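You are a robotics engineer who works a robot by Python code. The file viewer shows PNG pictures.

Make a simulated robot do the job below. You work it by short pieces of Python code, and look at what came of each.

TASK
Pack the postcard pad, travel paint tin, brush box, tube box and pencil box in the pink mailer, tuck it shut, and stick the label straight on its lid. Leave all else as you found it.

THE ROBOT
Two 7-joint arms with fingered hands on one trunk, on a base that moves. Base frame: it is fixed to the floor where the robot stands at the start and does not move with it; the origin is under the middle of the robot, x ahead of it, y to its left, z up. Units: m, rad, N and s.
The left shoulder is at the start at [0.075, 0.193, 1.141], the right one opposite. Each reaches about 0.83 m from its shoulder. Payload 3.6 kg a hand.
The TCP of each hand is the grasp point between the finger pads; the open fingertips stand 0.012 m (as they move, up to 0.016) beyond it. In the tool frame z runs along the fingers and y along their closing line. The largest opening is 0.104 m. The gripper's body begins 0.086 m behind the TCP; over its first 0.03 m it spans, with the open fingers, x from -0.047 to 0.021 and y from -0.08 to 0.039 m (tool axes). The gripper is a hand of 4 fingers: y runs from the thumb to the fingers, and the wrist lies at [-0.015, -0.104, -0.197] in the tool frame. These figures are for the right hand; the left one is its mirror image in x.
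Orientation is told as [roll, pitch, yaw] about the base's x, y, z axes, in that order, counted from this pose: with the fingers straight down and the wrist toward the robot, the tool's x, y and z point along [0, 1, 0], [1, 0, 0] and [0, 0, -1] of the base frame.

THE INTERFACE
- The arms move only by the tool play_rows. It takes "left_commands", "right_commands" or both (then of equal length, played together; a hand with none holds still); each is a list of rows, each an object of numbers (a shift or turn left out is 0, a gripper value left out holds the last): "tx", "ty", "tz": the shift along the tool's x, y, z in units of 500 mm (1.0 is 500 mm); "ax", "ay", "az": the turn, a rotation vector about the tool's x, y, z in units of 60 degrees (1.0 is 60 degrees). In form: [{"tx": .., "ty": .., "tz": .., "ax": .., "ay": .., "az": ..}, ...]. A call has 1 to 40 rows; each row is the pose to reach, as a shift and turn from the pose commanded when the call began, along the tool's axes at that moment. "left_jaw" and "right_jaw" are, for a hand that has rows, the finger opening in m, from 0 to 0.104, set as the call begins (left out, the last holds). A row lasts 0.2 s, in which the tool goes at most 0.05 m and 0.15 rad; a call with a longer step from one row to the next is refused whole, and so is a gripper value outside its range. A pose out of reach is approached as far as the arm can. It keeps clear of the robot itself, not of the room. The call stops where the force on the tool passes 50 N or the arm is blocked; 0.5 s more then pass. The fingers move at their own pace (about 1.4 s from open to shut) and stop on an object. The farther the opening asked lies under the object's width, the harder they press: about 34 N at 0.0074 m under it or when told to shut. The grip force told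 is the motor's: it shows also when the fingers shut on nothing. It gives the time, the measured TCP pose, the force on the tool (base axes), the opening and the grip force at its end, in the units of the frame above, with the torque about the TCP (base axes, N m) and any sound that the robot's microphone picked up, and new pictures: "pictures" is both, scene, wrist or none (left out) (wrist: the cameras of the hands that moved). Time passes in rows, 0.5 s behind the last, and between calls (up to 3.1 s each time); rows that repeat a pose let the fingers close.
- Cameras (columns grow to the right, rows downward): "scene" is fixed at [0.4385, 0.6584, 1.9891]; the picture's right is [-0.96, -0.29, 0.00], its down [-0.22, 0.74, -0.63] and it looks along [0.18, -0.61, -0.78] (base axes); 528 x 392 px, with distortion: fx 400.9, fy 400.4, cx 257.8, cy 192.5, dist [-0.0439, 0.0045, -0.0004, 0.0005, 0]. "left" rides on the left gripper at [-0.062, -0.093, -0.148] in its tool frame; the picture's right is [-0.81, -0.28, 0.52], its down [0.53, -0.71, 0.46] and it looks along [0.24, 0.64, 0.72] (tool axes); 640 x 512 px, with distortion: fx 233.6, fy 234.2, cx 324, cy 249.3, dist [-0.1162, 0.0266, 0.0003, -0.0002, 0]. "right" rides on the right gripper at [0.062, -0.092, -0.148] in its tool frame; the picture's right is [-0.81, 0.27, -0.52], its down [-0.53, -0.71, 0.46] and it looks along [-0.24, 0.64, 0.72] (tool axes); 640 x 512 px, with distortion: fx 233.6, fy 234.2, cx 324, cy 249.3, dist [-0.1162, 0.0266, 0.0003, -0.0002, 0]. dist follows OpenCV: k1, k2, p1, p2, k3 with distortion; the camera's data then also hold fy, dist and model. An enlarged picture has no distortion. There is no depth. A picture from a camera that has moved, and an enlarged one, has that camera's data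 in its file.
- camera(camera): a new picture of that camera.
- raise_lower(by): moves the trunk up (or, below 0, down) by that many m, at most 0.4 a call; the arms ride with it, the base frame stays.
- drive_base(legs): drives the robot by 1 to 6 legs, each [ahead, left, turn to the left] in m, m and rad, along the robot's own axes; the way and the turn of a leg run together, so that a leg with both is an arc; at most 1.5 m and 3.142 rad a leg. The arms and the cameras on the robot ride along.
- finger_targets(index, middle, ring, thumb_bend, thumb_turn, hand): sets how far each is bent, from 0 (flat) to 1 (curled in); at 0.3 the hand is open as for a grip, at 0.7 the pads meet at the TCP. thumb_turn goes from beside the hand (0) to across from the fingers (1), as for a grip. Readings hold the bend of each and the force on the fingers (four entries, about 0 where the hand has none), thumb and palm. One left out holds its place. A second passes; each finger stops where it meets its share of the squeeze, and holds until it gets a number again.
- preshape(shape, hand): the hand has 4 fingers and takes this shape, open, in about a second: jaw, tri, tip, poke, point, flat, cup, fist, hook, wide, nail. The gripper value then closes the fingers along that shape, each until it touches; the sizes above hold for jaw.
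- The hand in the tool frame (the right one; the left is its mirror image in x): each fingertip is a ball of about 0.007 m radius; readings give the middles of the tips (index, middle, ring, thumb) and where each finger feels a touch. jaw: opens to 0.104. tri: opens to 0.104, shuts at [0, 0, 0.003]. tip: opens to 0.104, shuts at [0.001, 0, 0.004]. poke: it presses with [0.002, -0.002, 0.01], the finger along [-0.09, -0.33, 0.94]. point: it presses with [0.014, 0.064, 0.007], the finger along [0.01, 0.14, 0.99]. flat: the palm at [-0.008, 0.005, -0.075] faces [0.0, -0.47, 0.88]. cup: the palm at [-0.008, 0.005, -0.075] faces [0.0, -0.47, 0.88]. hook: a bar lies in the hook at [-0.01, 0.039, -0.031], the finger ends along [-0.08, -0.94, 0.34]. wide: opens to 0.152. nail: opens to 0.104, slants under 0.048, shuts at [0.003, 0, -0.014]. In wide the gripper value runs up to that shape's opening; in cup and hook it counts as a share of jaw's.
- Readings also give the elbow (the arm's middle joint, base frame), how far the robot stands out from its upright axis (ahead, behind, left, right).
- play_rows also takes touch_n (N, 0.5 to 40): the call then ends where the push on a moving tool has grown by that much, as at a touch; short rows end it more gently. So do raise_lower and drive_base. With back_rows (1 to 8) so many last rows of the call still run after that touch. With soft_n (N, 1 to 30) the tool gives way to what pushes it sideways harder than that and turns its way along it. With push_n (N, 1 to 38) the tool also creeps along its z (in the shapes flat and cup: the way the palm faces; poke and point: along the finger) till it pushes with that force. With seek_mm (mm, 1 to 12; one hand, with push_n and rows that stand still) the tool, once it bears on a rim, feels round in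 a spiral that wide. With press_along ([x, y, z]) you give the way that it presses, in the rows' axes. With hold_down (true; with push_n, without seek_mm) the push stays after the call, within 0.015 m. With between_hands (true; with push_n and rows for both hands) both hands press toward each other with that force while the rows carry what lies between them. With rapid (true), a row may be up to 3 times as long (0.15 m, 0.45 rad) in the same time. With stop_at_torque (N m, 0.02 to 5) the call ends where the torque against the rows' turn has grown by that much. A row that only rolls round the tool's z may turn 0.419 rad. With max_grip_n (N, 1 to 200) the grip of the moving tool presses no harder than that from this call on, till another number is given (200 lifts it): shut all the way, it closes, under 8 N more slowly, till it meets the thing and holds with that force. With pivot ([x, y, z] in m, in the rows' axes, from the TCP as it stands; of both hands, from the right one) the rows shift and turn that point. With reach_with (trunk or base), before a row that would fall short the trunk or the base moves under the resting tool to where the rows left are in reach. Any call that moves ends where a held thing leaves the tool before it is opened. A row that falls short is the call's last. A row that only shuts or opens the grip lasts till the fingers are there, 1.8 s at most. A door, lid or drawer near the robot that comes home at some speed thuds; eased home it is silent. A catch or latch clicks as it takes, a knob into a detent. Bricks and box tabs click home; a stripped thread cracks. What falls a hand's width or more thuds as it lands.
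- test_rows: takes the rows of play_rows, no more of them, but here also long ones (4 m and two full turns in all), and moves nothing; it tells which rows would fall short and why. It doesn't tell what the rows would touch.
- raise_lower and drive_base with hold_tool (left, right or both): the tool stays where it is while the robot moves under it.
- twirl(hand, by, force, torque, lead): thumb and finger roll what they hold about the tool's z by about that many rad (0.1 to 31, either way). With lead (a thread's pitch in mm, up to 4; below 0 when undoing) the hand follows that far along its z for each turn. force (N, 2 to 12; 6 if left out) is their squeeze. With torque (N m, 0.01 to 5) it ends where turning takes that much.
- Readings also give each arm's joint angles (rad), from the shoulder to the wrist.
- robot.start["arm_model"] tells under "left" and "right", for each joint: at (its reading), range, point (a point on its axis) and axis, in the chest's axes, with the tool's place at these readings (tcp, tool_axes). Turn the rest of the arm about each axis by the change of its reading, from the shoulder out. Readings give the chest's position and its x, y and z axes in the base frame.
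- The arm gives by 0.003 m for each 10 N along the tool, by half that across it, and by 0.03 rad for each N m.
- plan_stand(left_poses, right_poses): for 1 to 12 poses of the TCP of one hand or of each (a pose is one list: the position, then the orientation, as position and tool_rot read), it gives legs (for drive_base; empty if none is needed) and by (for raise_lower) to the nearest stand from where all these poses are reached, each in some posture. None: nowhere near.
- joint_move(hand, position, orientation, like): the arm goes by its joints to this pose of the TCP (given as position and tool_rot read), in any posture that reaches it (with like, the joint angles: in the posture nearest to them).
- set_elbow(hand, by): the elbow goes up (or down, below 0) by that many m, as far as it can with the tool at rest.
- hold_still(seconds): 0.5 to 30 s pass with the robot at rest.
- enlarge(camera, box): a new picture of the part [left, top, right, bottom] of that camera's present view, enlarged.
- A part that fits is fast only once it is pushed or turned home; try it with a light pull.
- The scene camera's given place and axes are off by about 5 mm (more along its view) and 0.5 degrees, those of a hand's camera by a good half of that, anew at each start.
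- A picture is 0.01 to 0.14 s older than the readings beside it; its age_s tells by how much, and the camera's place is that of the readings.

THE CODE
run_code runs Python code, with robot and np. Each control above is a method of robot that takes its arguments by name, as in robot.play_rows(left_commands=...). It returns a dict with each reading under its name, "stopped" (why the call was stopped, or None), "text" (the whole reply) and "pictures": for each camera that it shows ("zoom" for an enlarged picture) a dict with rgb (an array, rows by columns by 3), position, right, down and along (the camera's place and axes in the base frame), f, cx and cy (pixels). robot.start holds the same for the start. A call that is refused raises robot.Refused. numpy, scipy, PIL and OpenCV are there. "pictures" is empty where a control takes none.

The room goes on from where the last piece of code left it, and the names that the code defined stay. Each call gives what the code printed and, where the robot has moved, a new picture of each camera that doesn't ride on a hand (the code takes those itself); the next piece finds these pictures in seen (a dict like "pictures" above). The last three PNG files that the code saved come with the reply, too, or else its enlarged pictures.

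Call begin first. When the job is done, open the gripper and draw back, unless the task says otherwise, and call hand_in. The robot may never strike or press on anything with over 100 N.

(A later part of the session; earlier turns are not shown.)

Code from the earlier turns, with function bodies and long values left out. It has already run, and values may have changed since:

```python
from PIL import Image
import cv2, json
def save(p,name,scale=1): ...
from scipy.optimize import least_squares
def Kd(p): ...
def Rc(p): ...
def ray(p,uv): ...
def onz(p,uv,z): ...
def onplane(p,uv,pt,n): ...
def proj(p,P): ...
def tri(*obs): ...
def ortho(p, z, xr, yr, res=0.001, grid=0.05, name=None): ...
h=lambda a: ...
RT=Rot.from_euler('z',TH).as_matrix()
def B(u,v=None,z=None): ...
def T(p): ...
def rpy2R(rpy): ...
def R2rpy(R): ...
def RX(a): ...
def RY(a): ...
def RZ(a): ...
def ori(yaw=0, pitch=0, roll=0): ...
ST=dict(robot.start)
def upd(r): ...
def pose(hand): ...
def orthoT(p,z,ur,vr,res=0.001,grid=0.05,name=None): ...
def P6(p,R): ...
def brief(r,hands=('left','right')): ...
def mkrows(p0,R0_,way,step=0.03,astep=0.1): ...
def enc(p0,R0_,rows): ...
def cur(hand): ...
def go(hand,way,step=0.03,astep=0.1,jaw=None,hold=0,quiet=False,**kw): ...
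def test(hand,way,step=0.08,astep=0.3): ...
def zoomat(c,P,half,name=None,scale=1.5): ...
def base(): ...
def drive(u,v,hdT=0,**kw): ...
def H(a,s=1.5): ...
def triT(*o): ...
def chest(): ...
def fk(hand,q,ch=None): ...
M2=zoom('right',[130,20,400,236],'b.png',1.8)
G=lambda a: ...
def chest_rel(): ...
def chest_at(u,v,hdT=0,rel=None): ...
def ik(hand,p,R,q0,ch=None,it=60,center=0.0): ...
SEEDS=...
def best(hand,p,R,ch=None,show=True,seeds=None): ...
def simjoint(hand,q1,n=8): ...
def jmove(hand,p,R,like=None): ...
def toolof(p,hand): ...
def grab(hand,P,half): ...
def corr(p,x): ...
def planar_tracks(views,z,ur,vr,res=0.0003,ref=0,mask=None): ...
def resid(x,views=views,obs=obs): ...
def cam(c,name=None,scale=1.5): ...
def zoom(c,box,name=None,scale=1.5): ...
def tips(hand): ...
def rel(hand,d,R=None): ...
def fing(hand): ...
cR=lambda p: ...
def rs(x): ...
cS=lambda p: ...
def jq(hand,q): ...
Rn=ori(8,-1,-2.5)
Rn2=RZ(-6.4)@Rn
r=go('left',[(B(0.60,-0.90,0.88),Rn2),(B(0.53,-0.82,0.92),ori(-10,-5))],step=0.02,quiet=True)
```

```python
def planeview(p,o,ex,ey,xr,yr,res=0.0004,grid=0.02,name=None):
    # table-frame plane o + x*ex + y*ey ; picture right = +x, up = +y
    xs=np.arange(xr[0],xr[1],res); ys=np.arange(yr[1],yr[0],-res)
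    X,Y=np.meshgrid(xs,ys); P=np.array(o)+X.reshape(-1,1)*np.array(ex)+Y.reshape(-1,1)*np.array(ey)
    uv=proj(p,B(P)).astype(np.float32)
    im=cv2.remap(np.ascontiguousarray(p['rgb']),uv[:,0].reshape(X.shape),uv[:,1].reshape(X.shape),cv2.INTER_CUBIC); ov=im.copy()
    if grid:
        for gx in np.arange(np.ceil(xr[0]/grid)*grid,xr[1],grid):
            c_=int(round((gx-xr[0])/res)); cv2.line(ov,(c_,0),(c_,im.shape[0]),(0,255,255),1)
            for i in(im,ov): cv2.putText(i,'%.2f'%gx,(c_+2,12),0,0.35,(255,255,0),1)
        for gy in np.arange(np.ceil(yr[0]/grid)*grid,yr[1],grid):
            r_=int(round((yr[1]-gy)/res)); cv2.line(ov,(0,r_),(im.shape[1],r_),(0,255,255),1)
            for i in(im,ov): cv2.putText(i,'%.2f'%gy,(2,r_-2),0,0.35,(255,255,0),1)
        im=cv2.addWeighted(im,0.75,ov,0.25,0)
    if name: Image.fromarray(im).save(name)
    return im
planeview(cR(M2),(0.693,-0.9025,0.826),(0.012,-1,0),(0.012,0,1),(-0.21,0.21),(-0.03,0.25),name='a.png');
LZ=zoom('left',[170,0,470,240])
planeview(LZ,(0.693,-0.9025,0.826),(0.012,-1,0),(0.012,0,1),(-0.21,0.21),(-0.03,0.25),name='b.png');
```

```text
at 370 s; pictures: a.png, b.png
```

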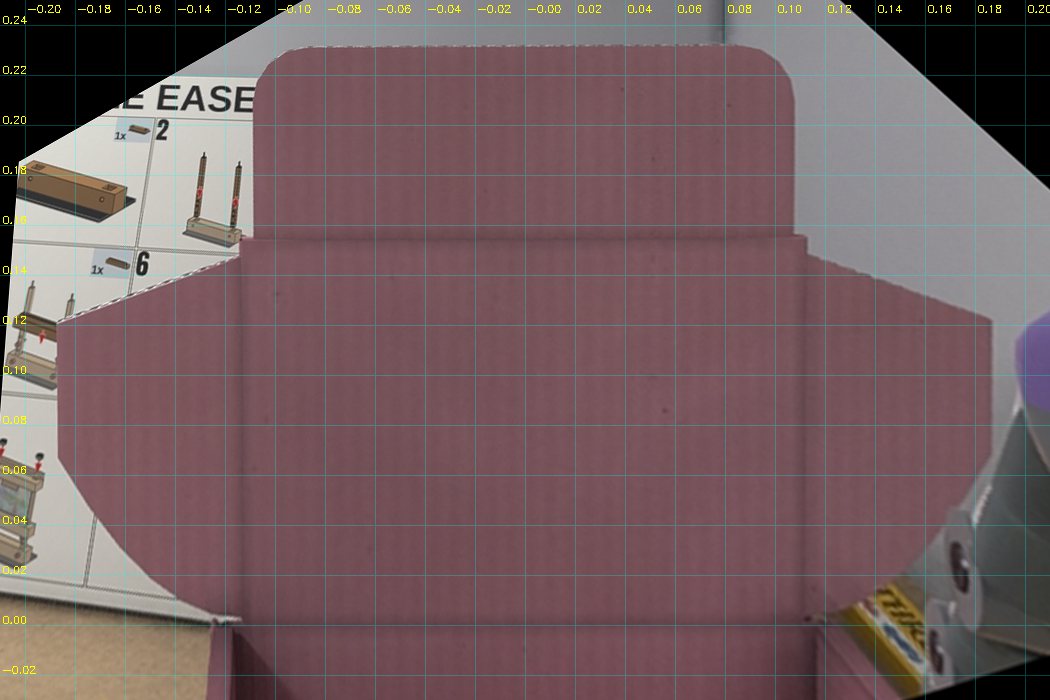

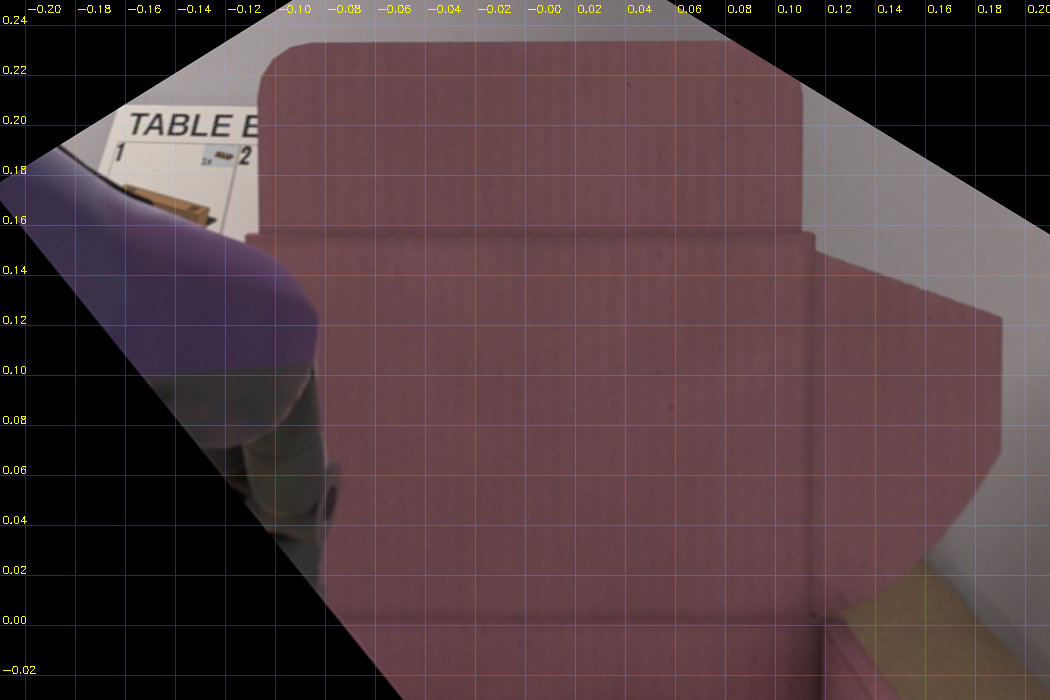

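```python
def frame(x=None,y=None,z=None):
    n=lambda a:np.array(a,float)/np.linalg.norm(a)
    z=n(z)
    if y is not None: y=n(np.array(y)-z*(z@np.array(y,float))); x=np.cross(y,z)
    else: x=n(np.array(x)-z*(z@np.array(x,float))); y=np.cross(z,x)
    return RT@np.array([x,y,z]).T
def RZT(a): return RZ(a)
RL=ori(0,0,-78)
RR=frame(z=(1,0,-0.2),y=(0,-1,0))
for st in [(0.05,-0.62,-10),(0.08,-0.62,-20),(0.05,-0.66,-10),(0.12,-0.6,-15),(0.0,-0.68,-10)]:
    print(st); ch=chest_at(*st)
    best('left',B(0.656,-0.74,0.905),RL,ch);best('left',B(0.59,-0.82,0.905),RL,ch)
    best('right',B(0.72,-1.06,0.905),RR,ch);best('right',B(0.66,-0.95,0.905),RR,ch)
```

```text
(0.05, -0.62, -10)
  err 0.000 margin 0.80 q=[ 0.99  0.4  -0.59  1.62  0.99 -0.42  1.05] elbowT=[ 0.331 -0.361  0.891] wristT=[ 0.552 -0.544  0.931]
  err 0.000 margin 0.62 q=[ 0.89  0.22 -0.65  1.75  0.45 -0.5   1.4 ] elbowT=[ 0.3   -0.412  0.863] wristT=[ 0.486 -0.624  0.931]
  err 0.000 margin 0.38 q=[ 1.   -0.02  0.23  1.39 -0.66 -0.5   1.97] elbowT=[ 0.26  -0.847  0.877] wristT=[ 0.524 -0.956  0.929]
  err 0.000 margin 0.38 q=[ 0.73 -0.02 -0.09  1.77 -0.86 -0.79  2.23] elbowT=[ 0.188 -0.823  0.843] wristT=[ 0.464 -0.846  0.929]
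(0.08, -0.62, -20)
  err 0.000 margin 0.63 q=[ 0.72  0.54 -0.36  1.88  0.8  -0.44  1.24] elbowT=[ 0.347 -0.346  0.879] wristT=[ 0.552 -0.544  0.931]
  err 0.000 margin 0.52 q=[ 0.66  0.29 -0.45  1.99  0.34 -0.56  1.45] elbowT=[ 0.31  -0.41   0.846] wristT=[ 0.486 -0.624  0.931]
  err 0.000 margin 0.35 q=[ 1.   -0.05 -0.    1.38 -0.7  -0.54  2.09] elbowT=[ 0.254 -0.864  0.878] wristT=[ 0.524 -0.956  0.929]
  err 0.000 margin 0.36 q=[ 0.74 -0.05 -0.3   1.75 -0.87 -0.82  2.27] elbowT=[ 0.187 -0.834  0.845] wristT=[ 0.464 -0.846  0.929]
(0.05, -0.66, -10)
  err 0.000 margin 0.85 q=[ 0.95  0.48 -0.54  1.66  1.15 -0.43  0.92] elbowT=[ 0.322 -0.372  0.895] wristT=[ 0.552 -0.544  0.931]
  err 0.000 margin 0.69 q=[ 0.84  0.31 -0.6   1.83  0.58 -0.5   1.32] elbowT=[ 0.291 -0.421  0.863] wristT=[ 0.486 -0.624  0.931]
  err 0.000 margin 0.36 q=[ 0.95 -0.04  0.12  1.45 -0.78 -0.58  2.11] elbowT=[ 0.251 -0.876  0.871] wristT=[ 0.524 -0.956  0.929]
  err 0.000 margin 0.37 q=[ 0.73 -0.03 -0.21  1.77 -0.95 -0.88  2.32] elbowT=[ 0.187 -0.857  0.843] wristT=[ 0.464 -0.846  0.929]
(0.12, -0.6, -15)
  err 0.000 margin 0.58 q=[ 0.72  0.41 -0.46  1.94  0.62 -0.5   1.31] elbowT=[ 0.356 -0.343  0.861] wristT=[ 0.552 -0.544  0.931]
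  err 0.000 margin 0.51 q=[ 0.66  0.2  -0.61  2.    0.17 -0.59  1.53] elbowT=[ 0.323 -0.402  0.84 ] wristT=[ 0.486 -0.624  0.931]
  err 0.000 margin 0.43 q=[ 0.84  0.03  0.14  1.61 -0.49 -0.57  1.9 ] elbowT=[ 0.266 -0.846  0.856] wristT=[ 0.524 -0.956  0.929]
  err 0.000 margin 0.41 q=[ 0.58  0.01 -0.13  1.96 -0.76 -0.79  2.15] elbowT=[ 0.193 -0.811  0.833] wristT=[ 0.464 -0.846  0.929]
(0.0, -0.68, -10)
  err 0.000 margin 0.80 q=[ 1.03  0.4  -0.42  1.44  1.4  -0.55  0.59] elbowT=[ 0.293 -0.419  0.899] wristT=[ 0.552 -0.544  0.931]
  err 0.000 margin 0.76 q=[ 0.96  0.35 -0.6   1.66  0.84 -0.44  1.15] elbowT=[ 0.274 -0.433  0.883] wristT=[ 0.486 -0.624  0.931]
  err 0.000 margin 0.31 q=[ 1.11 -0.09  0.12  1.19 -1.   -0.54  2.3 ] elbowT=[ 0.244 -0.888  0.9  ] wristT=[ 0.524 -0.956  0.929]
  err 0.000 margin 0.34 q=[ 0.88 -0.06 -0.26  1.55 -1.02 -0.9   2.43] elbowT=[ 0.184 -0.874  0.861] wristT=[ 0.464 -0.846  0.929]
at 370 s; pictures: none, as the robot has not moved
```

```python
r=go('left',(B(0.52,-0.78,0.95),ori(-10,-5)),jaw=0.104,quiet=True)
r=drive(0.06,-0.60,-10)
way=[(B(0.60,-0.66,0.93),ori(0,0,-45)),(B(0.655,-0.66,0.905),RL)]
test('left',way)
r=go('left',way,step=0.02,hold=1); fing('left')
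W1=cam('left','a.png')
zs=zoom('scene',[215,50,345,170],'b.png',1.6)
```

```text
t=373.6 stopped=None
 left T=[ 0.552  -0.5275  0.9506] rpyT=[ 1.  -4.9  4.3] F_T=[ 0.3 -0.7  0.7] M=[-0.02  0.01 -0.04] open=0.0976 grip=0.0 elbowT=[ 0.42  -0.252  1.044] q=[ 1.6   0.8  -1.06  2.38  0.65 -1.93  1.43]
 right T=[ 0.0496 -0.9386  0.4591] rpyT=[-16.5  38.5  -8.8] F_T=[-0.5  0.1 -0.2] M=[ 0.01  0.02 -0.03] open=0.1030 grip=0.0 elbowT=[-0.079 -0.859  0.902] q=[-0.2   0.3  -0.    1.49  0.   -0.8   0.01]
base T [ 0.0653 -0.5975] headingT -9.9 stands out [0.538, 0.265, 0.473, 0.376] chestT [ 0.1238 -0.6041  1.1537] tilt 29.9 travel [-0.378, 0.159]
5 rows: every row is in reach
left fingertips at the last pose, as now bent (base frame): [[0.813, -0.535, 0.909], [0.815, -0.531, 0.893], [0.814, -0.524, 0.877], [0.698, -0.552, 0.904]]
t=377.1 stopped=None
 left T=[ 0.6564 -0.6596  0.9036] rpyT=[-77.9  -0.1   0.1] F_T=[ 0.1  0.1 -0.3] M=[ 0.    0.02 -0.02] open=0.0976 grip=0.1 elbowT=[ 0.356 -0.25   0.955] q=[ 1.11  0.75 -0.91  1.71  0.94 -0.15  1.4 ]
 extra: {"left joints allow a turn about the tool's z of": [1.745, -2.793]}
 tips [[0.7122, -0.6643, 0.9091], [0.7157, -0.6611, 0.892], [0.7157, -0.6541, 0.8756], [0.5965, -0.6624, 0.9034]] ff [0.0, 0.0, 0.0, 0.0, 0.0, 0.0] bend [0.32, 0.3, 0.31, 0.34, 0.97]
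at 378 s; pictures: scene, a.png, b.png
```

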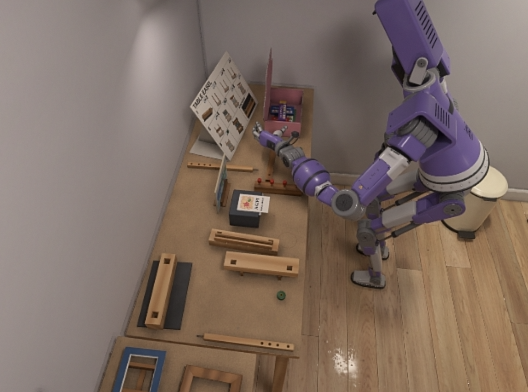

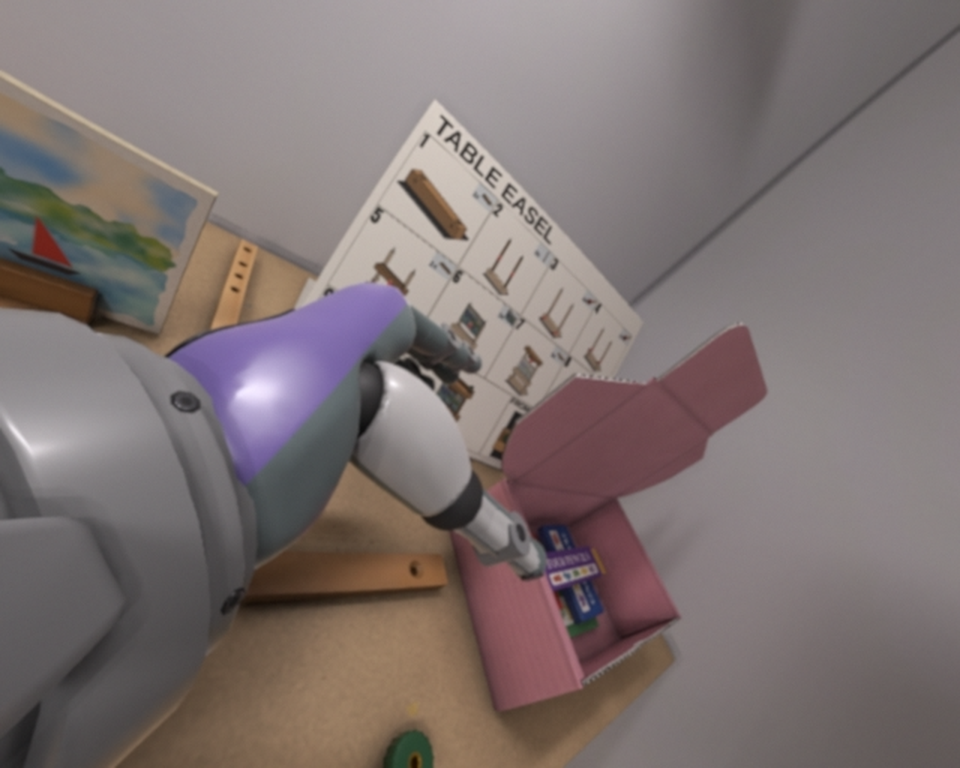

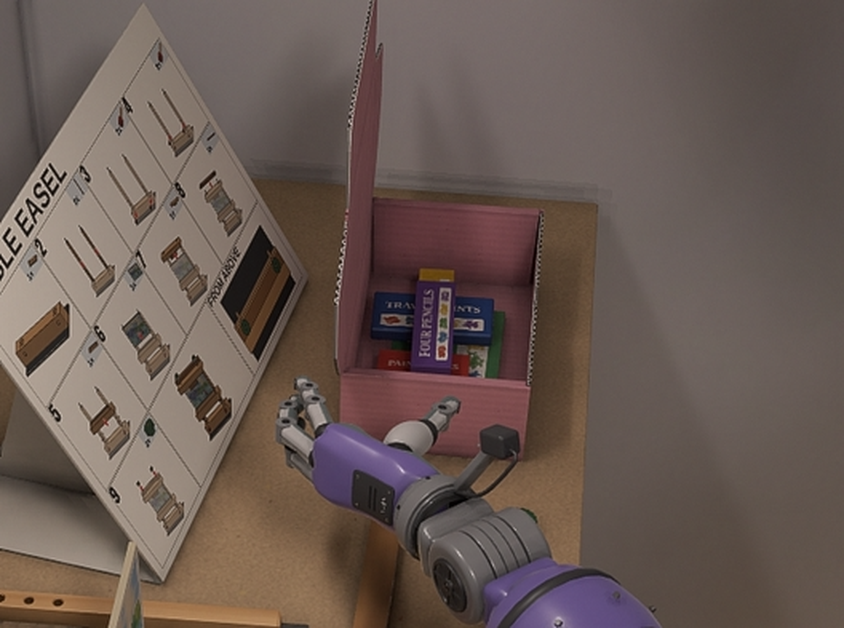

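```python
def tipoff(hand,i=0): return np.array(ST[hand+'_fingertips'][i],float)
def at_tip(P,R,off): return (B(P)-R@off,R)
CRL=np.array([0.6930,-0.789]); CRR=np.array([0.6958,-1.016])
def flap_tip(side,phi,r=0.055,z=0.90,gap=0.0085):
    f=np.radians(phi); sg=1 if side=='left' else -1; c=CRL if side=='left' else CRR
    q=c+r*np.array([-np.sin(f),sg*np.cos(f)])+gap*np.array([np.cos(f),sg*np.sin(f)])
    return np.array([q[0],q[1],z])
oL=tipoff('left')
r=go('left',[at_tip(flap_tip('left',0,gap=0.02),RL,oL)],step=0.01,hold=3); 
r=go('left',[at_tip(flap_tip('left',a),RL,oL) for a in np.arange(0,46,5)],step=0.006,hold=4); fing('left')
W1=cam('left','a.png')
zs=zoom('scene',[235,40,335,150],'b.png',1.6)
```

```text
t=382.1 stopped=None
 left T=[ 0.6588 -0.7279  0.8942] rpyT=[-77.6  -0.2   0.1] F_T=[ 0.2  0.3 -0.4] M=[ 0.01  0.02 -0.01] open=0.0976 grip=0.1 elbowT=[ 0.358 -0.318  0.91 ] q=[ 1.07  0.5  -0.81  1.62  0.77 -0.28  1.4 ]
 extra: {'left_mean force': [0.04, -0.01, -0.01], 'right_mean force': [0.04, 0.34, -0.1], "left joints allow a turn about the tool's z of": [1.571, -2.618]}
t=385.2 stopped=None
 left T=[ 0.6064 -0.7372  0.8949] rpyT=[-78.   -0.2   0.3] F_T=[-0.  -0.2  0.5] M=[ 0.01 -0.   -0.01] open=0.0987 grip=0.1 elbowT=[ 0.312 -0.321  0.882] q=[ 0.88  0.44 -0.7   1.82  0.55 -0.39  1.47]
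 extra: {'left_mean force': [0.71, 0.72, 0.19], 'left_touch': [[-0.0079, 0.0415, -0.0234], None, None, None], 'right_mean force': [0.07, -0.03, -0.11], "left joints allow a turn about the tool's z of": [6.283, -2.793]}
 tips [[0.6646, -0.7417, 0.8999], [0.6656, -0.7385, 0.8834], [0.6656, -0.7316, 0.867], [0.5459, -0.7385, 0.8952]] ff [0.9, 0.0, 0.1, 0.0, 0.1, 0.1] bend [0.3, 0.3, 0.31, 0.34, 0.97]
at 385 s; pictures: scene, a.png, b.png
```

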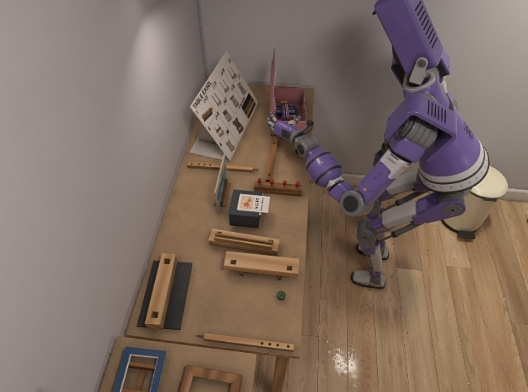

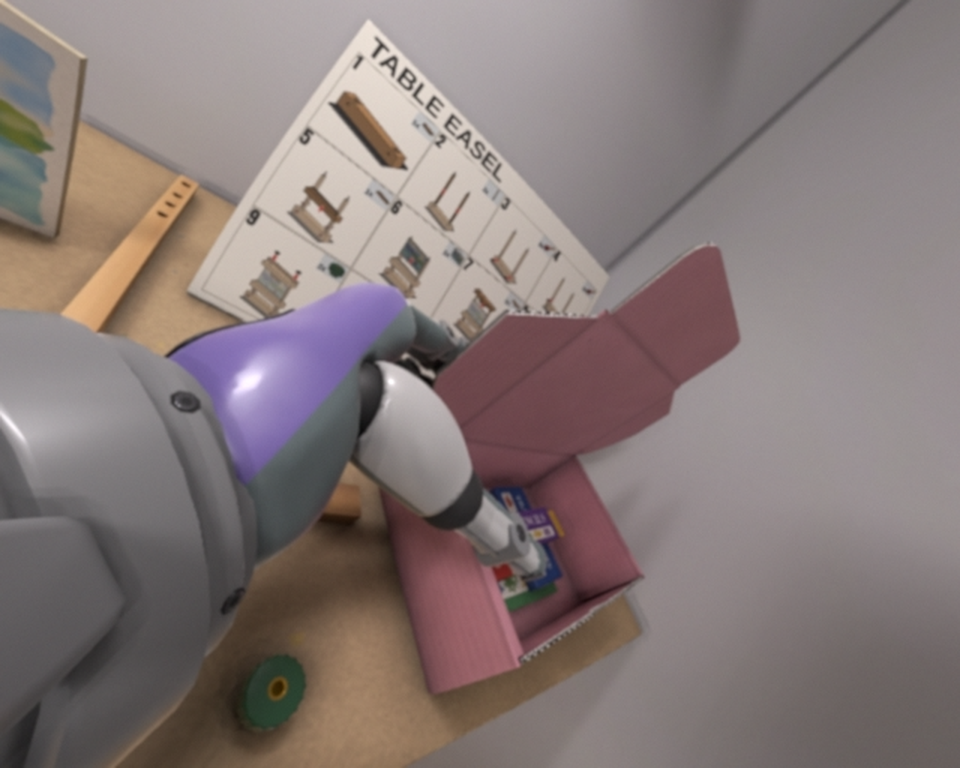

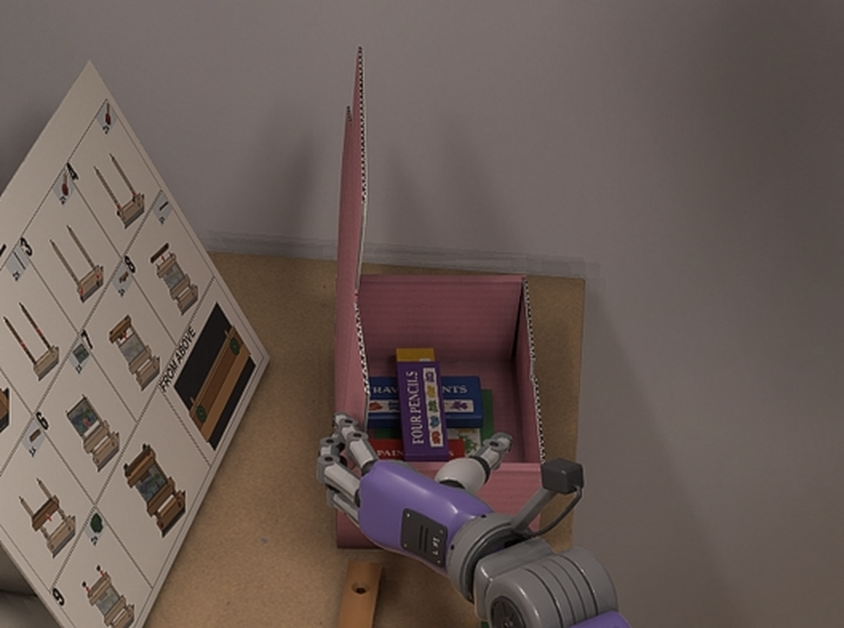

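```python
r=go('left',[rel('left',(0.02,0.01,0)),rel('left',(0.02,0.08,0.02)),(B(0.58,-0.62,0.95),RL)],step=0.012,quiet=True)
r=drive(-0.12,-0.45,0)
x,y,hd=ST['robot x, y, heading']; bT=T([x,y,0])
p=B(bT+np.array([0.42,-0.27,0.95])); R=ori(0,-10)
q,e,m,_=best('right',p,R,seeds=[SEEDS[2]]); simjoint('right',q,5); print(T(pose('left')[0]))
r=jmove('right',p,R,q); base()
```

```text
t=391.3 stopped=None
 left T=[ 0.394  -0.3879  0.9494] rpyT=[-77.9   0.    9.7] F_T=[ 0.5 -0.2  0.4] M=[-0.02  0.01 -0.02] open=0.0975 grip=0.0 elbowT=[ 0.039 -0.026  0.946] q=[ 0.78  0.87 -0.56  2.11  0.78 -0.34  1.54]
 right T=[-0.0753 -0.7892  0.4583] rpyT=[-16.4  38.6   0.8] F_T=[-0.4  0.4  0. ] M=[ 0.03  0.02 -0.01] open=0.1030 grip=0.1 elbowT=[-0.215 -0.733  0.905] q=[-0.2   0.3  -0.01  1.48  0.   -0.79  0.01]
base T [-0.1194 -0.4442] headingT -0.2 stands out [0.583, 0.265, 0.5, 0.376] chestT [-0.0583 -0.4463  1.1553] tilt 29.4 travel [-0.378, 0.158]
  err 0.014 margin 0.00 q=[ 0.67  1.59 -0.24  2.51  0.8  -1.06  1.15] elbowT=[-0.015 -0.951  1.15 ] wristT=[ 0.179 -0.737  1.128]
  0.00 tcp [-0.074 -0.787  0.459] wrist [-0.035 -0.746  0.675] elbow [-0.216 -0.731  0.901]
  0.20 tcp [ 0.123 -0.824  0.532] wrist [ 0.091 -0.788  0.751] elbow [-0.154 -0.803  0.903]
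  0.40 tcp [ 0.265 -0.819  0.65 ] wrist [ 0.177 -0.799  0.855] elbow [-0.093 -0.865  0.934]
  0.60 tcp [ 0.337 -0.787  0.775] wrist [ 0.216 -0.788  0.963] elbow [-0.044 -0.912  0.991]
  0.80 tcp [ 0.347 -0.748  0.88 ] wrist [ 0.213 -0.764  1.058] elbow [-0.016 -0.941  1.067]
  1.00 tcp [ 0.312 -0.719  0.949] wrist [ 0.179 -0.737  1.128] elbow [-0.015 -0.951  1.15 ]
[ 0.394  -0.3879  0.9494]
Traceback (most recent call last):
  File "code82", line 7, in <module>
    r=jmove('right',p,R,q); base()
  File "code21", line 5, in jmove
    r=upd(robot.joint_move(**a)); CMD.pop(hand,None); brief(r,(hand,)); return r
          ~~~~~~~~~~~~~~~~^^^^^
Refused: it found no way there; nothing moved
at 392 s; pictures: scene
```

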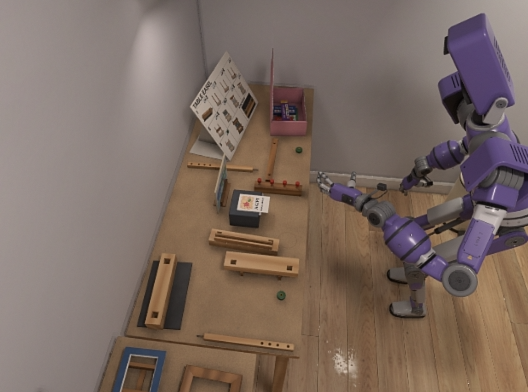

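```python
r=drive(-0.22,-0.42,0)
x,y,hd=ST['robot x, y, heading']; bT=T([x,y,0])
p=B(bT+np.array([0.52,-0.25,0.92])); R=ori(0,-10)
q,e,m,_=best('right',p,R,seeds=[SEEDS[2]]); simjoint('right',q,5)
r=jmove('right',p,R,q); base()
```

```text
t=395.3 stopped=None
 left T=[ 0.2953 -0.363   0.949 ] rpyT=[-77.9   0.    9.7] F_T=[ 0.  -0.3 -0.3] M=[-0.02 -0.02  0.03] open=0.0975 grip=0.1 elbowT=[-0.06  -0.001  0.948] q=[ 0.78  0.87 -0.56  2.11  0.78 -0.34  1.54]
 right T=[-0.1734 -0.7643  0.4583] rpyT=[-16.4  38.6   0.8] F_T=[0.6 0.5 1.2] M=[-0.01  0.01  0.  ] open=0.1030 grip=0.2 elbowT=[-0.313 -0.706  0.9  ] q=[-0.2   0.3  -0.01  1.48  0.   -0.79  0.01]
base T [-0.2123 -0.4216] headingT -0.4 stands out [0.583, 0.265, 0.5, 0.376] chestT [-0.157  -0.4235  1.1549] tilt 29.4 travel [-0.378, 0.158]
  err 0.000 margin 0.30 q=[ 1.24  1.14 -0.76  2.21  0.67 -1.25  0.94] elbowT=[-0.028 -0.892  1.047] wristT=[ 0.171 -0.687  1.096]
  0.00 tcp [-0.172 -0.765  0.459] wrist [-0.134 -0.723  0.675] elbow [-0.315 -0.708  0.901]
  0.20 tcp [ 0.043 -0.741  0.51 ] wrist [ 0.015 -0.719  0.731] elbow [-0.231 -0.753  0.878]
  0.40 tcp [ 0.195 -0.71   0.611] wrist [ 0.118 -0.708  0.821] elbow [-0.15  -0.795  0.887]
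  0.60 tcp [ 0.281 -0.683  0.727] wrist [ 0.173 -0.696  0.922] elbow [-0.083 -0.832  0.925]
  0.80 tcp [ 0.313 -0.669  0.834] wrist [ 0.187 -0.688  1.017] elbow [-0.04  -0.865  0.983]
  1.00 tcp [ 0.308 -0.672  0.92 ] wrist [ 0.171 -0.687  1.096] elbow [-0.028 -0.892  1.047]
t=398.5 stopped=None
 right T=[ 0.3069 -0.6704  0.921 ] rpyT=[-0.1 -9.8  0. ] F_T=[ 0.3  0.6 -0.2] M=[-0.04  0.01  0.  ] open=0.1030 grip=0.1 elbowT=[-0.027 -0.889  1.036] q=[ 1.21  1.11 -0.7   2.21  0.67 -1.28  0.92]
base T [-0.2126 -0.4215] headingT -0.4 stands out [0.595, 0.265, 0.5, 0.54] chestT [-0.1588 -0.4232  1.1534] tilt 29.5 travel [-0.378, 0.158]
at 399 s; pictures: scene
```

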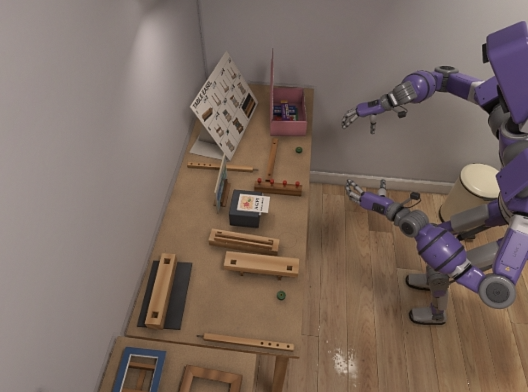

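```python
r=upd(robot.set_elbow(hand='right',by=-0.08)); brief(r,('right',)); base()
r=drive(0.02,-0.56,-8)
r=go('right',(B(0.47,-0.93,0.93),ori(-15,-10)),hold=2); base()
RV=zoomat('right',B(.60,-.88,.85),150,'a.png',1.8)
```

```text
t=401.6 stopped=None
 right T=[ 0.3067 -0.671   0.92  ] rpyT=[-0.  -9.6  0. ] F_T=[ 0.6 -1.1 -0.2] M=[ 0.02 -0.    0.  ] open=0.1030 grip=0.0 elbowT=[-0.03  -0.852  0.971] q=[ 0.95  0.88 -0.33  2.2   0.59 -1.45  0.68]
base T [-0.2126 -0.4215] headingT -0.4 stands out [0.595, 0.265, 0.5, 0.505] chestT [-0.1573 -0.423   1.156 ] tilt 29.4 travel [-0.378, 0.158]
t=404.4 stopped=None
 left T=[ 0.5315 -0.5668  0.9487] rpyT=[-77.9  -0.2   2.3] F_T=[ 0.8  1.4 -0.4] M=[ 0.01 -0.02 -0.02] open=0.0975 grip=0.1 elbowT=[ 0.227 -0.16   0.951] q=[ 0.78  0.87 -0.56  2.11  0.78 -0.33  1.54]
 right T=[ 0.5037 -0.8714  0.9191] rpyT=[ -0.1 -10.   -7.4] F_T=[-0.1  0.3  0. ] M=[ 0.    0.01 -0.03] open=0.1030 grip=0.0 elbowT=[ 0.146 -1.006  0.971] q=[ 0.95  0.88 -0.33  2.21  0.59 -1.44  0.68]
base T [ 0.018  -0.5559] headingT -7.6 stands out [0.595, 0.265, 0.5, 0.506] chestT [ 0.0739 -0.5669  1.1569] tilt 29.8 travel [-0.379, 0.157]
t=405.6 stopped=None
 right T=[ 0.4696 -0.9315  0.9315] rpyT=[  2.8  -9.6 -15. ] F_T=[ 0.  -0.3  0.1] M=[ 0.02  0.01 -0.02] open=0.1030 grip=0.1 elbowT=[ 0.091 -1.033  0.995] q=[ 0.73  1.04 -0.08  2.25  0.7  -1.37  0.76]
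 extra: {'left_mean force': [-0.03, 0.0, -0.09], 'right_mean force': [-0.25, 0.11, 0.32], "right joints allow a turn about the tool's z of": [1.92, -3.84]}
base T [ 0.0181 -0.5559] headingT -7.6 stands out [0.583, 0.265, 0.5, 0.54] chestT [ 0.0741 -0.5667  1.1569] tilt 29.8 travel [-0.379, 0.157]
at 406 s; pictures: scene, a.png
```

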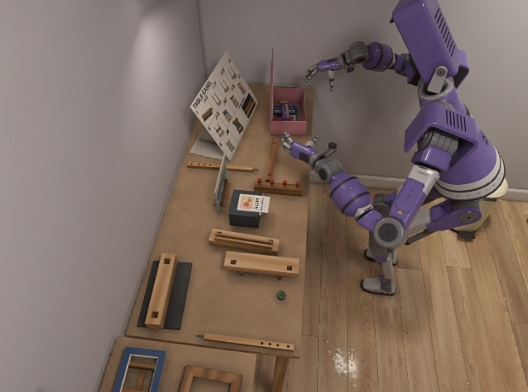

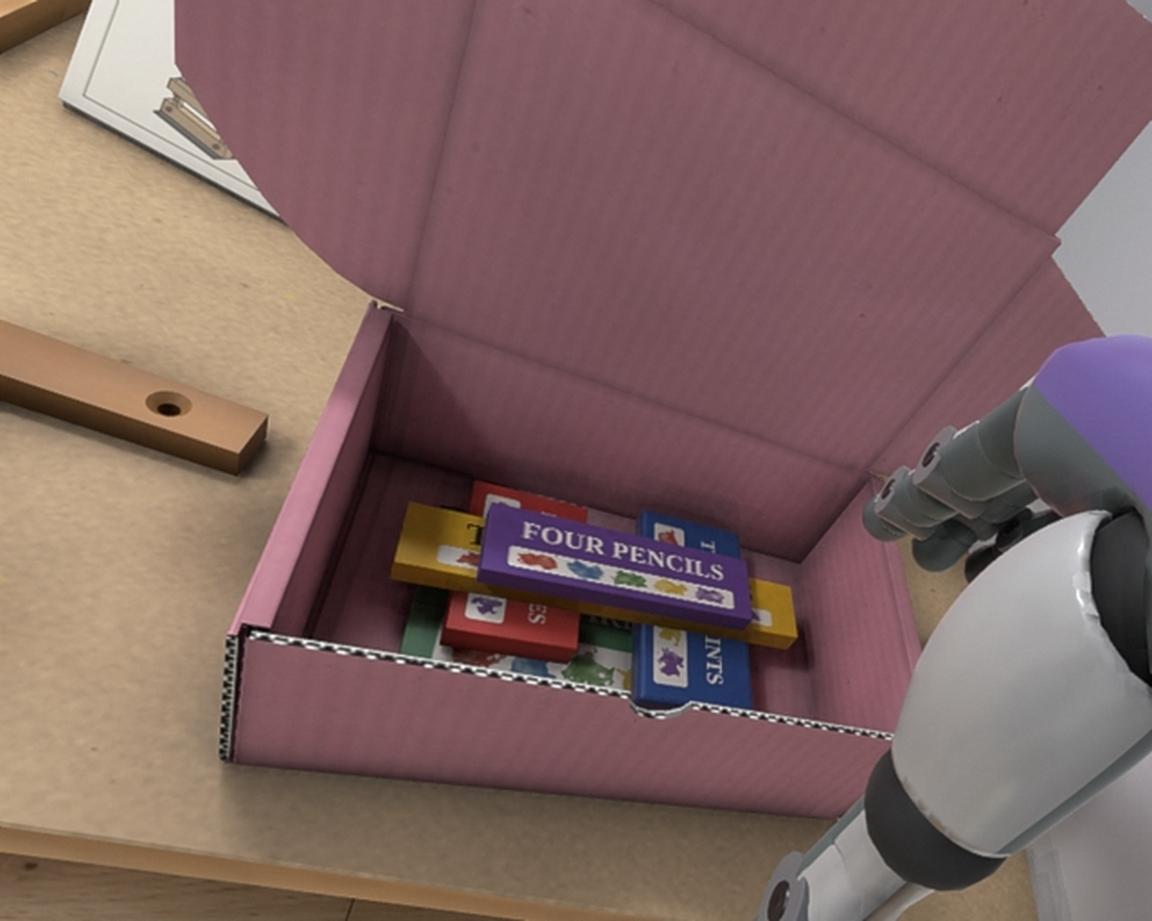

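```python
MS=dict(u=0.6935,v=-0.9025,yaw=0.6,beta=0.,L=0.,R=0.,Tk=0.)
ZH=0.8265; LL=0.155; HW=0.1135
def mF(P,m=None):   # mailer frame (a back, b left, z abs) -> table
    m=m or MS; P=np.array(P,float); return P@RZ(m['yaw']).T+np.array([m['u'],m['v'],0])
def lidP(s,b,n=0.,m=None):  # s along the lid, b left, n outward (back/top side)
    m=m or MS; be=np.radians(m['beta'])
    return mF([-s*np.sin(be)+n*np.cos(be),b,ZH+s*np.cos(be)+n*np.sin(be)],m)
def dustP(side,d,s,n=0.,m=None,phi=None):
    m=m or MS; f=np.radians(m[side] if phi is None else phi); sg=1 if side=='L' else -1
    return lidP(s,sg*(HW+d*np.cos(f)+n*np.sin(f)),-d*np.sin(f)+n*np.cos(f),m)
def tuckP(d,b,n=0.,m=None,phi=None):
    m=m or MS; f=np.radians(m['Tk'] if phi is None else phi)
    return lidP(LL+d*np.cos(f)+n*np.sin(f),b,-d*np.sin(f)+n*np.cos(f),m)
DO=[(0,0.003),(0.016,0.007),(0.037,0.02),(0.055,0.04),(0.074,0.068),(0.074,0.122),(0,0.149)]
TO=[(0,0.108),(0.056,0.108),(0.07,0.102),(0.077,0.087),(0.077,-0.087),(0.07,-0.102),(0.056,-0.108),(0,-0.108)]
def KP(k,m=None):
    d={'FLt':lambda:mF([-0.159,0.1243,ZH],m),'FRt':lambda:mF([-0.159,-0.1243,ZH],m),'FLb':lambda:mF([-0.159,0.1243,0.742],m),'FRb':lambda:mF([-0.159,-0.1243,0.742],m),
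    'BLi':lambda:mF([-0.002,0.117,ZH],m),'BRi':lambda:mF([-0.002,-0.117,ZH],m),'BLo':lambda:mF([0.001,0.1243,ZH],m),'BLb':lambda:mF([0.001,0.1243,0.742],m),'BRib':lambda:mF([-0.0015,-0.117,0.744],m),'BLib':lambda:mF([-0.0015,0.116,0.744],m),
    'lidL':lambda:lidP(LL,HW,0,m),'lidR':lambda:lidP(LL,-HW,0,m),
    'L1':lambda:dustP('L',0.074,0.122,0,m),'L0':lambda:dustP('L',0.074,0.068,0,m),'R1':lambda:dustP('R',0.074,0.122,0,m),'R0':lambda:dustP('R',0.074,0.068,0,m),
    'TL':lambda:tuckP(0.077,0.087,0,m),'TR':lambda:tuckP(0.077,-0.087,0,m)}
    return d[k]()
def wires(m=None):
    W=[[mF([a,b,z],m) for a,b in [(-0.159,0.1243),(-0.159,-0.1243),(0.001,-0.1243),(0.001,0.1243),(-0.159,0.1243)]] for z in(ZH,0.742)]
    W.append([lidP(s,b,0,m) for s,b in [(0,HW),(LL,HW),(LL,-HW),(0,-HW)]])
    for sd in 'LR': W.append([dustP(sd,d,s,0,m) for d,s in DO])
    W.append([tuckP(d,b,0,m) for d,b in TO]); return W
def overlay(p,name,scale=1.8,m=None,extra=()):
    im=cv2.resize(p['rgb'],None,fx=scale,fy=scale,interpolation=cv2.INTER_CUBIC)
    for w_ in wires(m):
        P=np.vstack([np.linspace(w_[i],w_[i+1],6) for i in range(len(w_)-1)])
        uv=(proj(p,B(P))+0.5)*scale-0.5
        if (uv<-5000).any(): continue
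        cv2.polylines(im,[np.int32(uv*8)],False,(0,255,0),1,cv2.LINE_AA,3)
    for P in extra:
        uv=(proj(p,B(P))[0]+0.5)*scale-0.5; cv2.circle(im,(int(uv[0]),int(uv[1])),3,(255,255,0),-1)
    Image.fromarray(im).save(name)
def fitM(obs,keys,scale=1.8):
    def f(x):
        m=dict(MS); m.update(dict(zip(keys,x))); out=[]
        for p,k,uv in obs:
            o,v=ray(p,H(uv,p.get('sc',scale))); d=B(KP(k,m))-o; out.append(d-v*(d@v))
        return np.concatenate(out)*1000
    s=least_squares(f,[MS[k] for k in keys],x_scale=[0.001 if k in('u','v') else 0.5 for k in keys])
    MS.update(dict(zip(keys,map(float,s.x)))); print({k:round(v,4) for k,v in MS.items()},'res mm',np.linalg.norm(s.fun.reshape(-1,3),axis=1).round(1))
fitM([(RV,'FLt',(228,633)),(RV,'FLb',(220,759)),(RV,'BLi',(391,315)),(RV,'BRi',(868,478)),(RV,'BRib',(801,560)),(RV,'lidR',(1061,240)),(RV,'L0',(175,65))],['u','v','yaw','beta','L'])
overlay(RV,'a.png')
zs=zoom('scene',[235,40,335,150]); overlay(zs,'b.png')
```

```text
{'u': 0.6821, 'v': -0.8986, 'yaw': 6.8054, 'beta': 0.6309, 'L': 4.2192, 'R': 0.0, 'Tk': 0.0} res mm [1.9 0.9 1.1 0.5 3.6 2.1 0.5]
at 408 s; pictures: a.png, b.png
```

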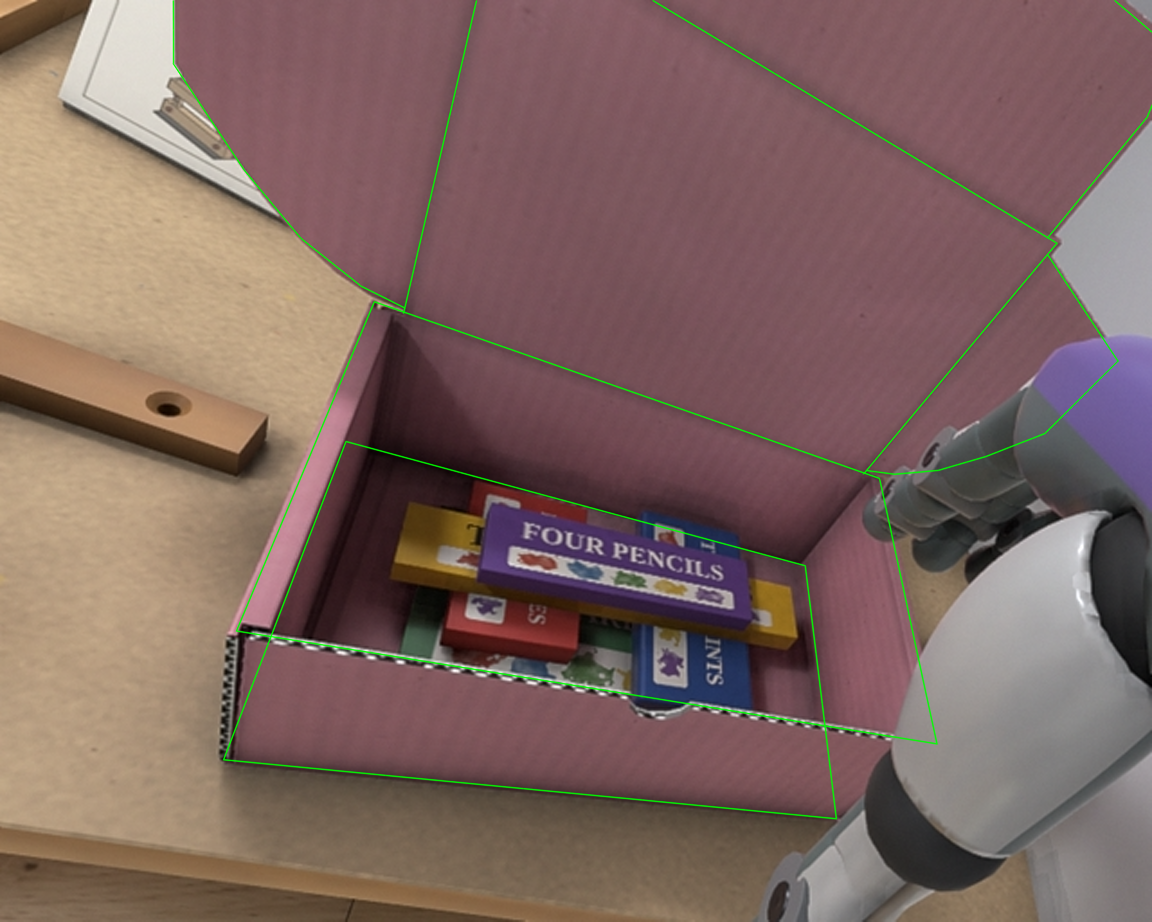

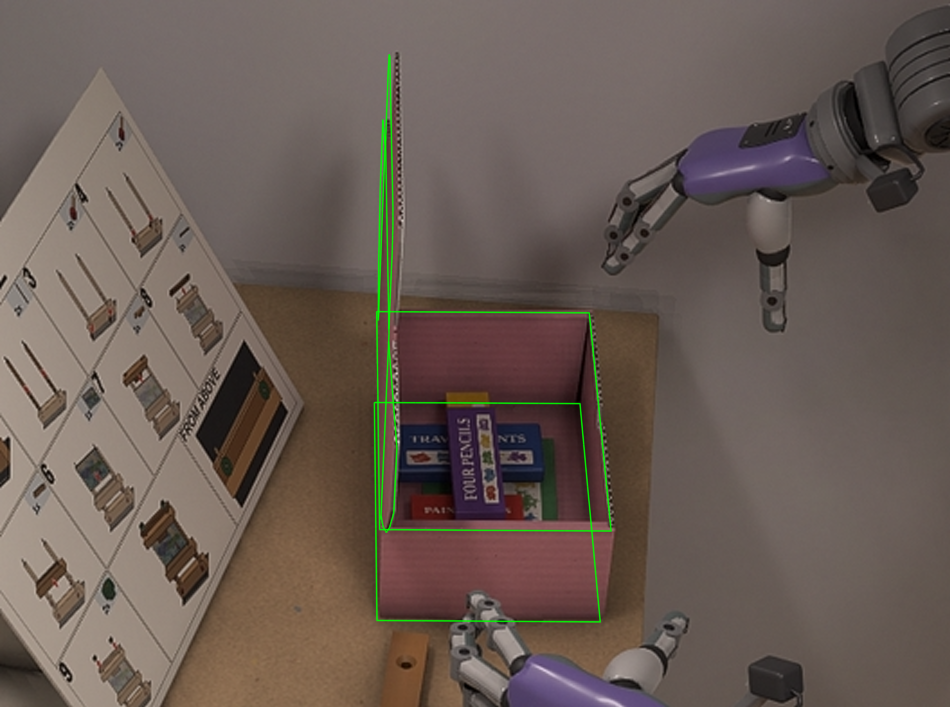

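```python
def mR(R): return RZ(MS['yaw'])@R
Rw=mR(ori(0,0,0))
r=go('right',[(B(mF([-0.1575,-0.055,0.89])),Rw),(B(mF([-0.1575,-0.055,0.85])),Rw)],jaw=0.035,step=0.015,hold=3,quiet=True)
r=go('right',(B(mF([-0.1575,-0.055,0.812])),Rw),step=0.004,touch_n=2); fing('right')
r=go('right',rel('right',(0,0,0)),jaw=0.0,hold=7,max_grip_n=20); fing('right'); base()
RV=zoomat('right',B(.60,-.88,.83),170); overlay(RV,'a.png')
zs=zoom('scene',[235,40,335,150]); overlay(zs,'b.png')
```

```text
t=414.8 stopped=None
 right T=[ 0.5329 -0.9736  0.8126] rpyT=[ 0.1 -0.2  7. ] F_T=[ 0.2  0.2 -0.2] M=[-0.01 -0.04  0.  ] open=0.0350 grip=0.0 elbowT=[ 0.143 -1.011  0.975] q=[ 0.96  0.9  -0.34  1.61  0.97 -1.1  -0.  ]
 extra: {"right joints allow a turn about the tool's z of": [1.745, -1.571]}
 tips [[0.556, -0.9649, 0.808], [0.5589, -0.9816, 0.8088], [0.5621, -0.997, 0.8119], [0.507, -0.9767, 0.8088]] ff [0.0, 0.0, 0.0, 0.0, 0.1, 0.1] bend [0.57, 0.56, 0.56, 0.56, 1.0]
t=418.0 stopped=None
 right T=[ 0.5328 -0.9735  0.8123] rpyT=[ 0.1 -0.2  7.1] F_T=[-0.4  1.1  0.3] M=[ 0.04 -0.04  0.07] open=0.0000 grip=19.5 elbowT=[ 0.143 -1.011  0.975] q=[ 0.96  0.9  -0.34  1.61  0.97 -1.1  -0.  ]
 extra: {'left_mean force': [-0.03, 0.0, -0.12], 'right_mean force': [0.15, 0.16, 0.02], 'right_touch': [[0.0057, -0.002, 0.0045], [-0.0098, -0.0018, 0.0027], [-0.0272, -0.002, -0.0002], [-0.0003, -0.005, 0.0031]], "right joints allow a turn about the tool's z of": [1.745, -1.571]}
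 tips [[0.534, -0.967, 0.8087], [0.5369, -0.9837, 0.81], [0.539, -1.0, 0.8132], [0.5238, -0.9743, 0.8093]] ff [12.3, 4.0, 3.2, 0.1, 19.8, 0.0] bend [0.7, 0.71, 0.71, 0.68, 1.0]
base T [ 0.0181 -0.5559] headingT -7.6 stands out [0.614, 0.265, 0.5, 0.504] chestT [ 0.074  -0.5668  1.1569] tilt 29.8 travel [-0.379, 0.157]
at 419 s; pictures: scene, a.png, b.png
```

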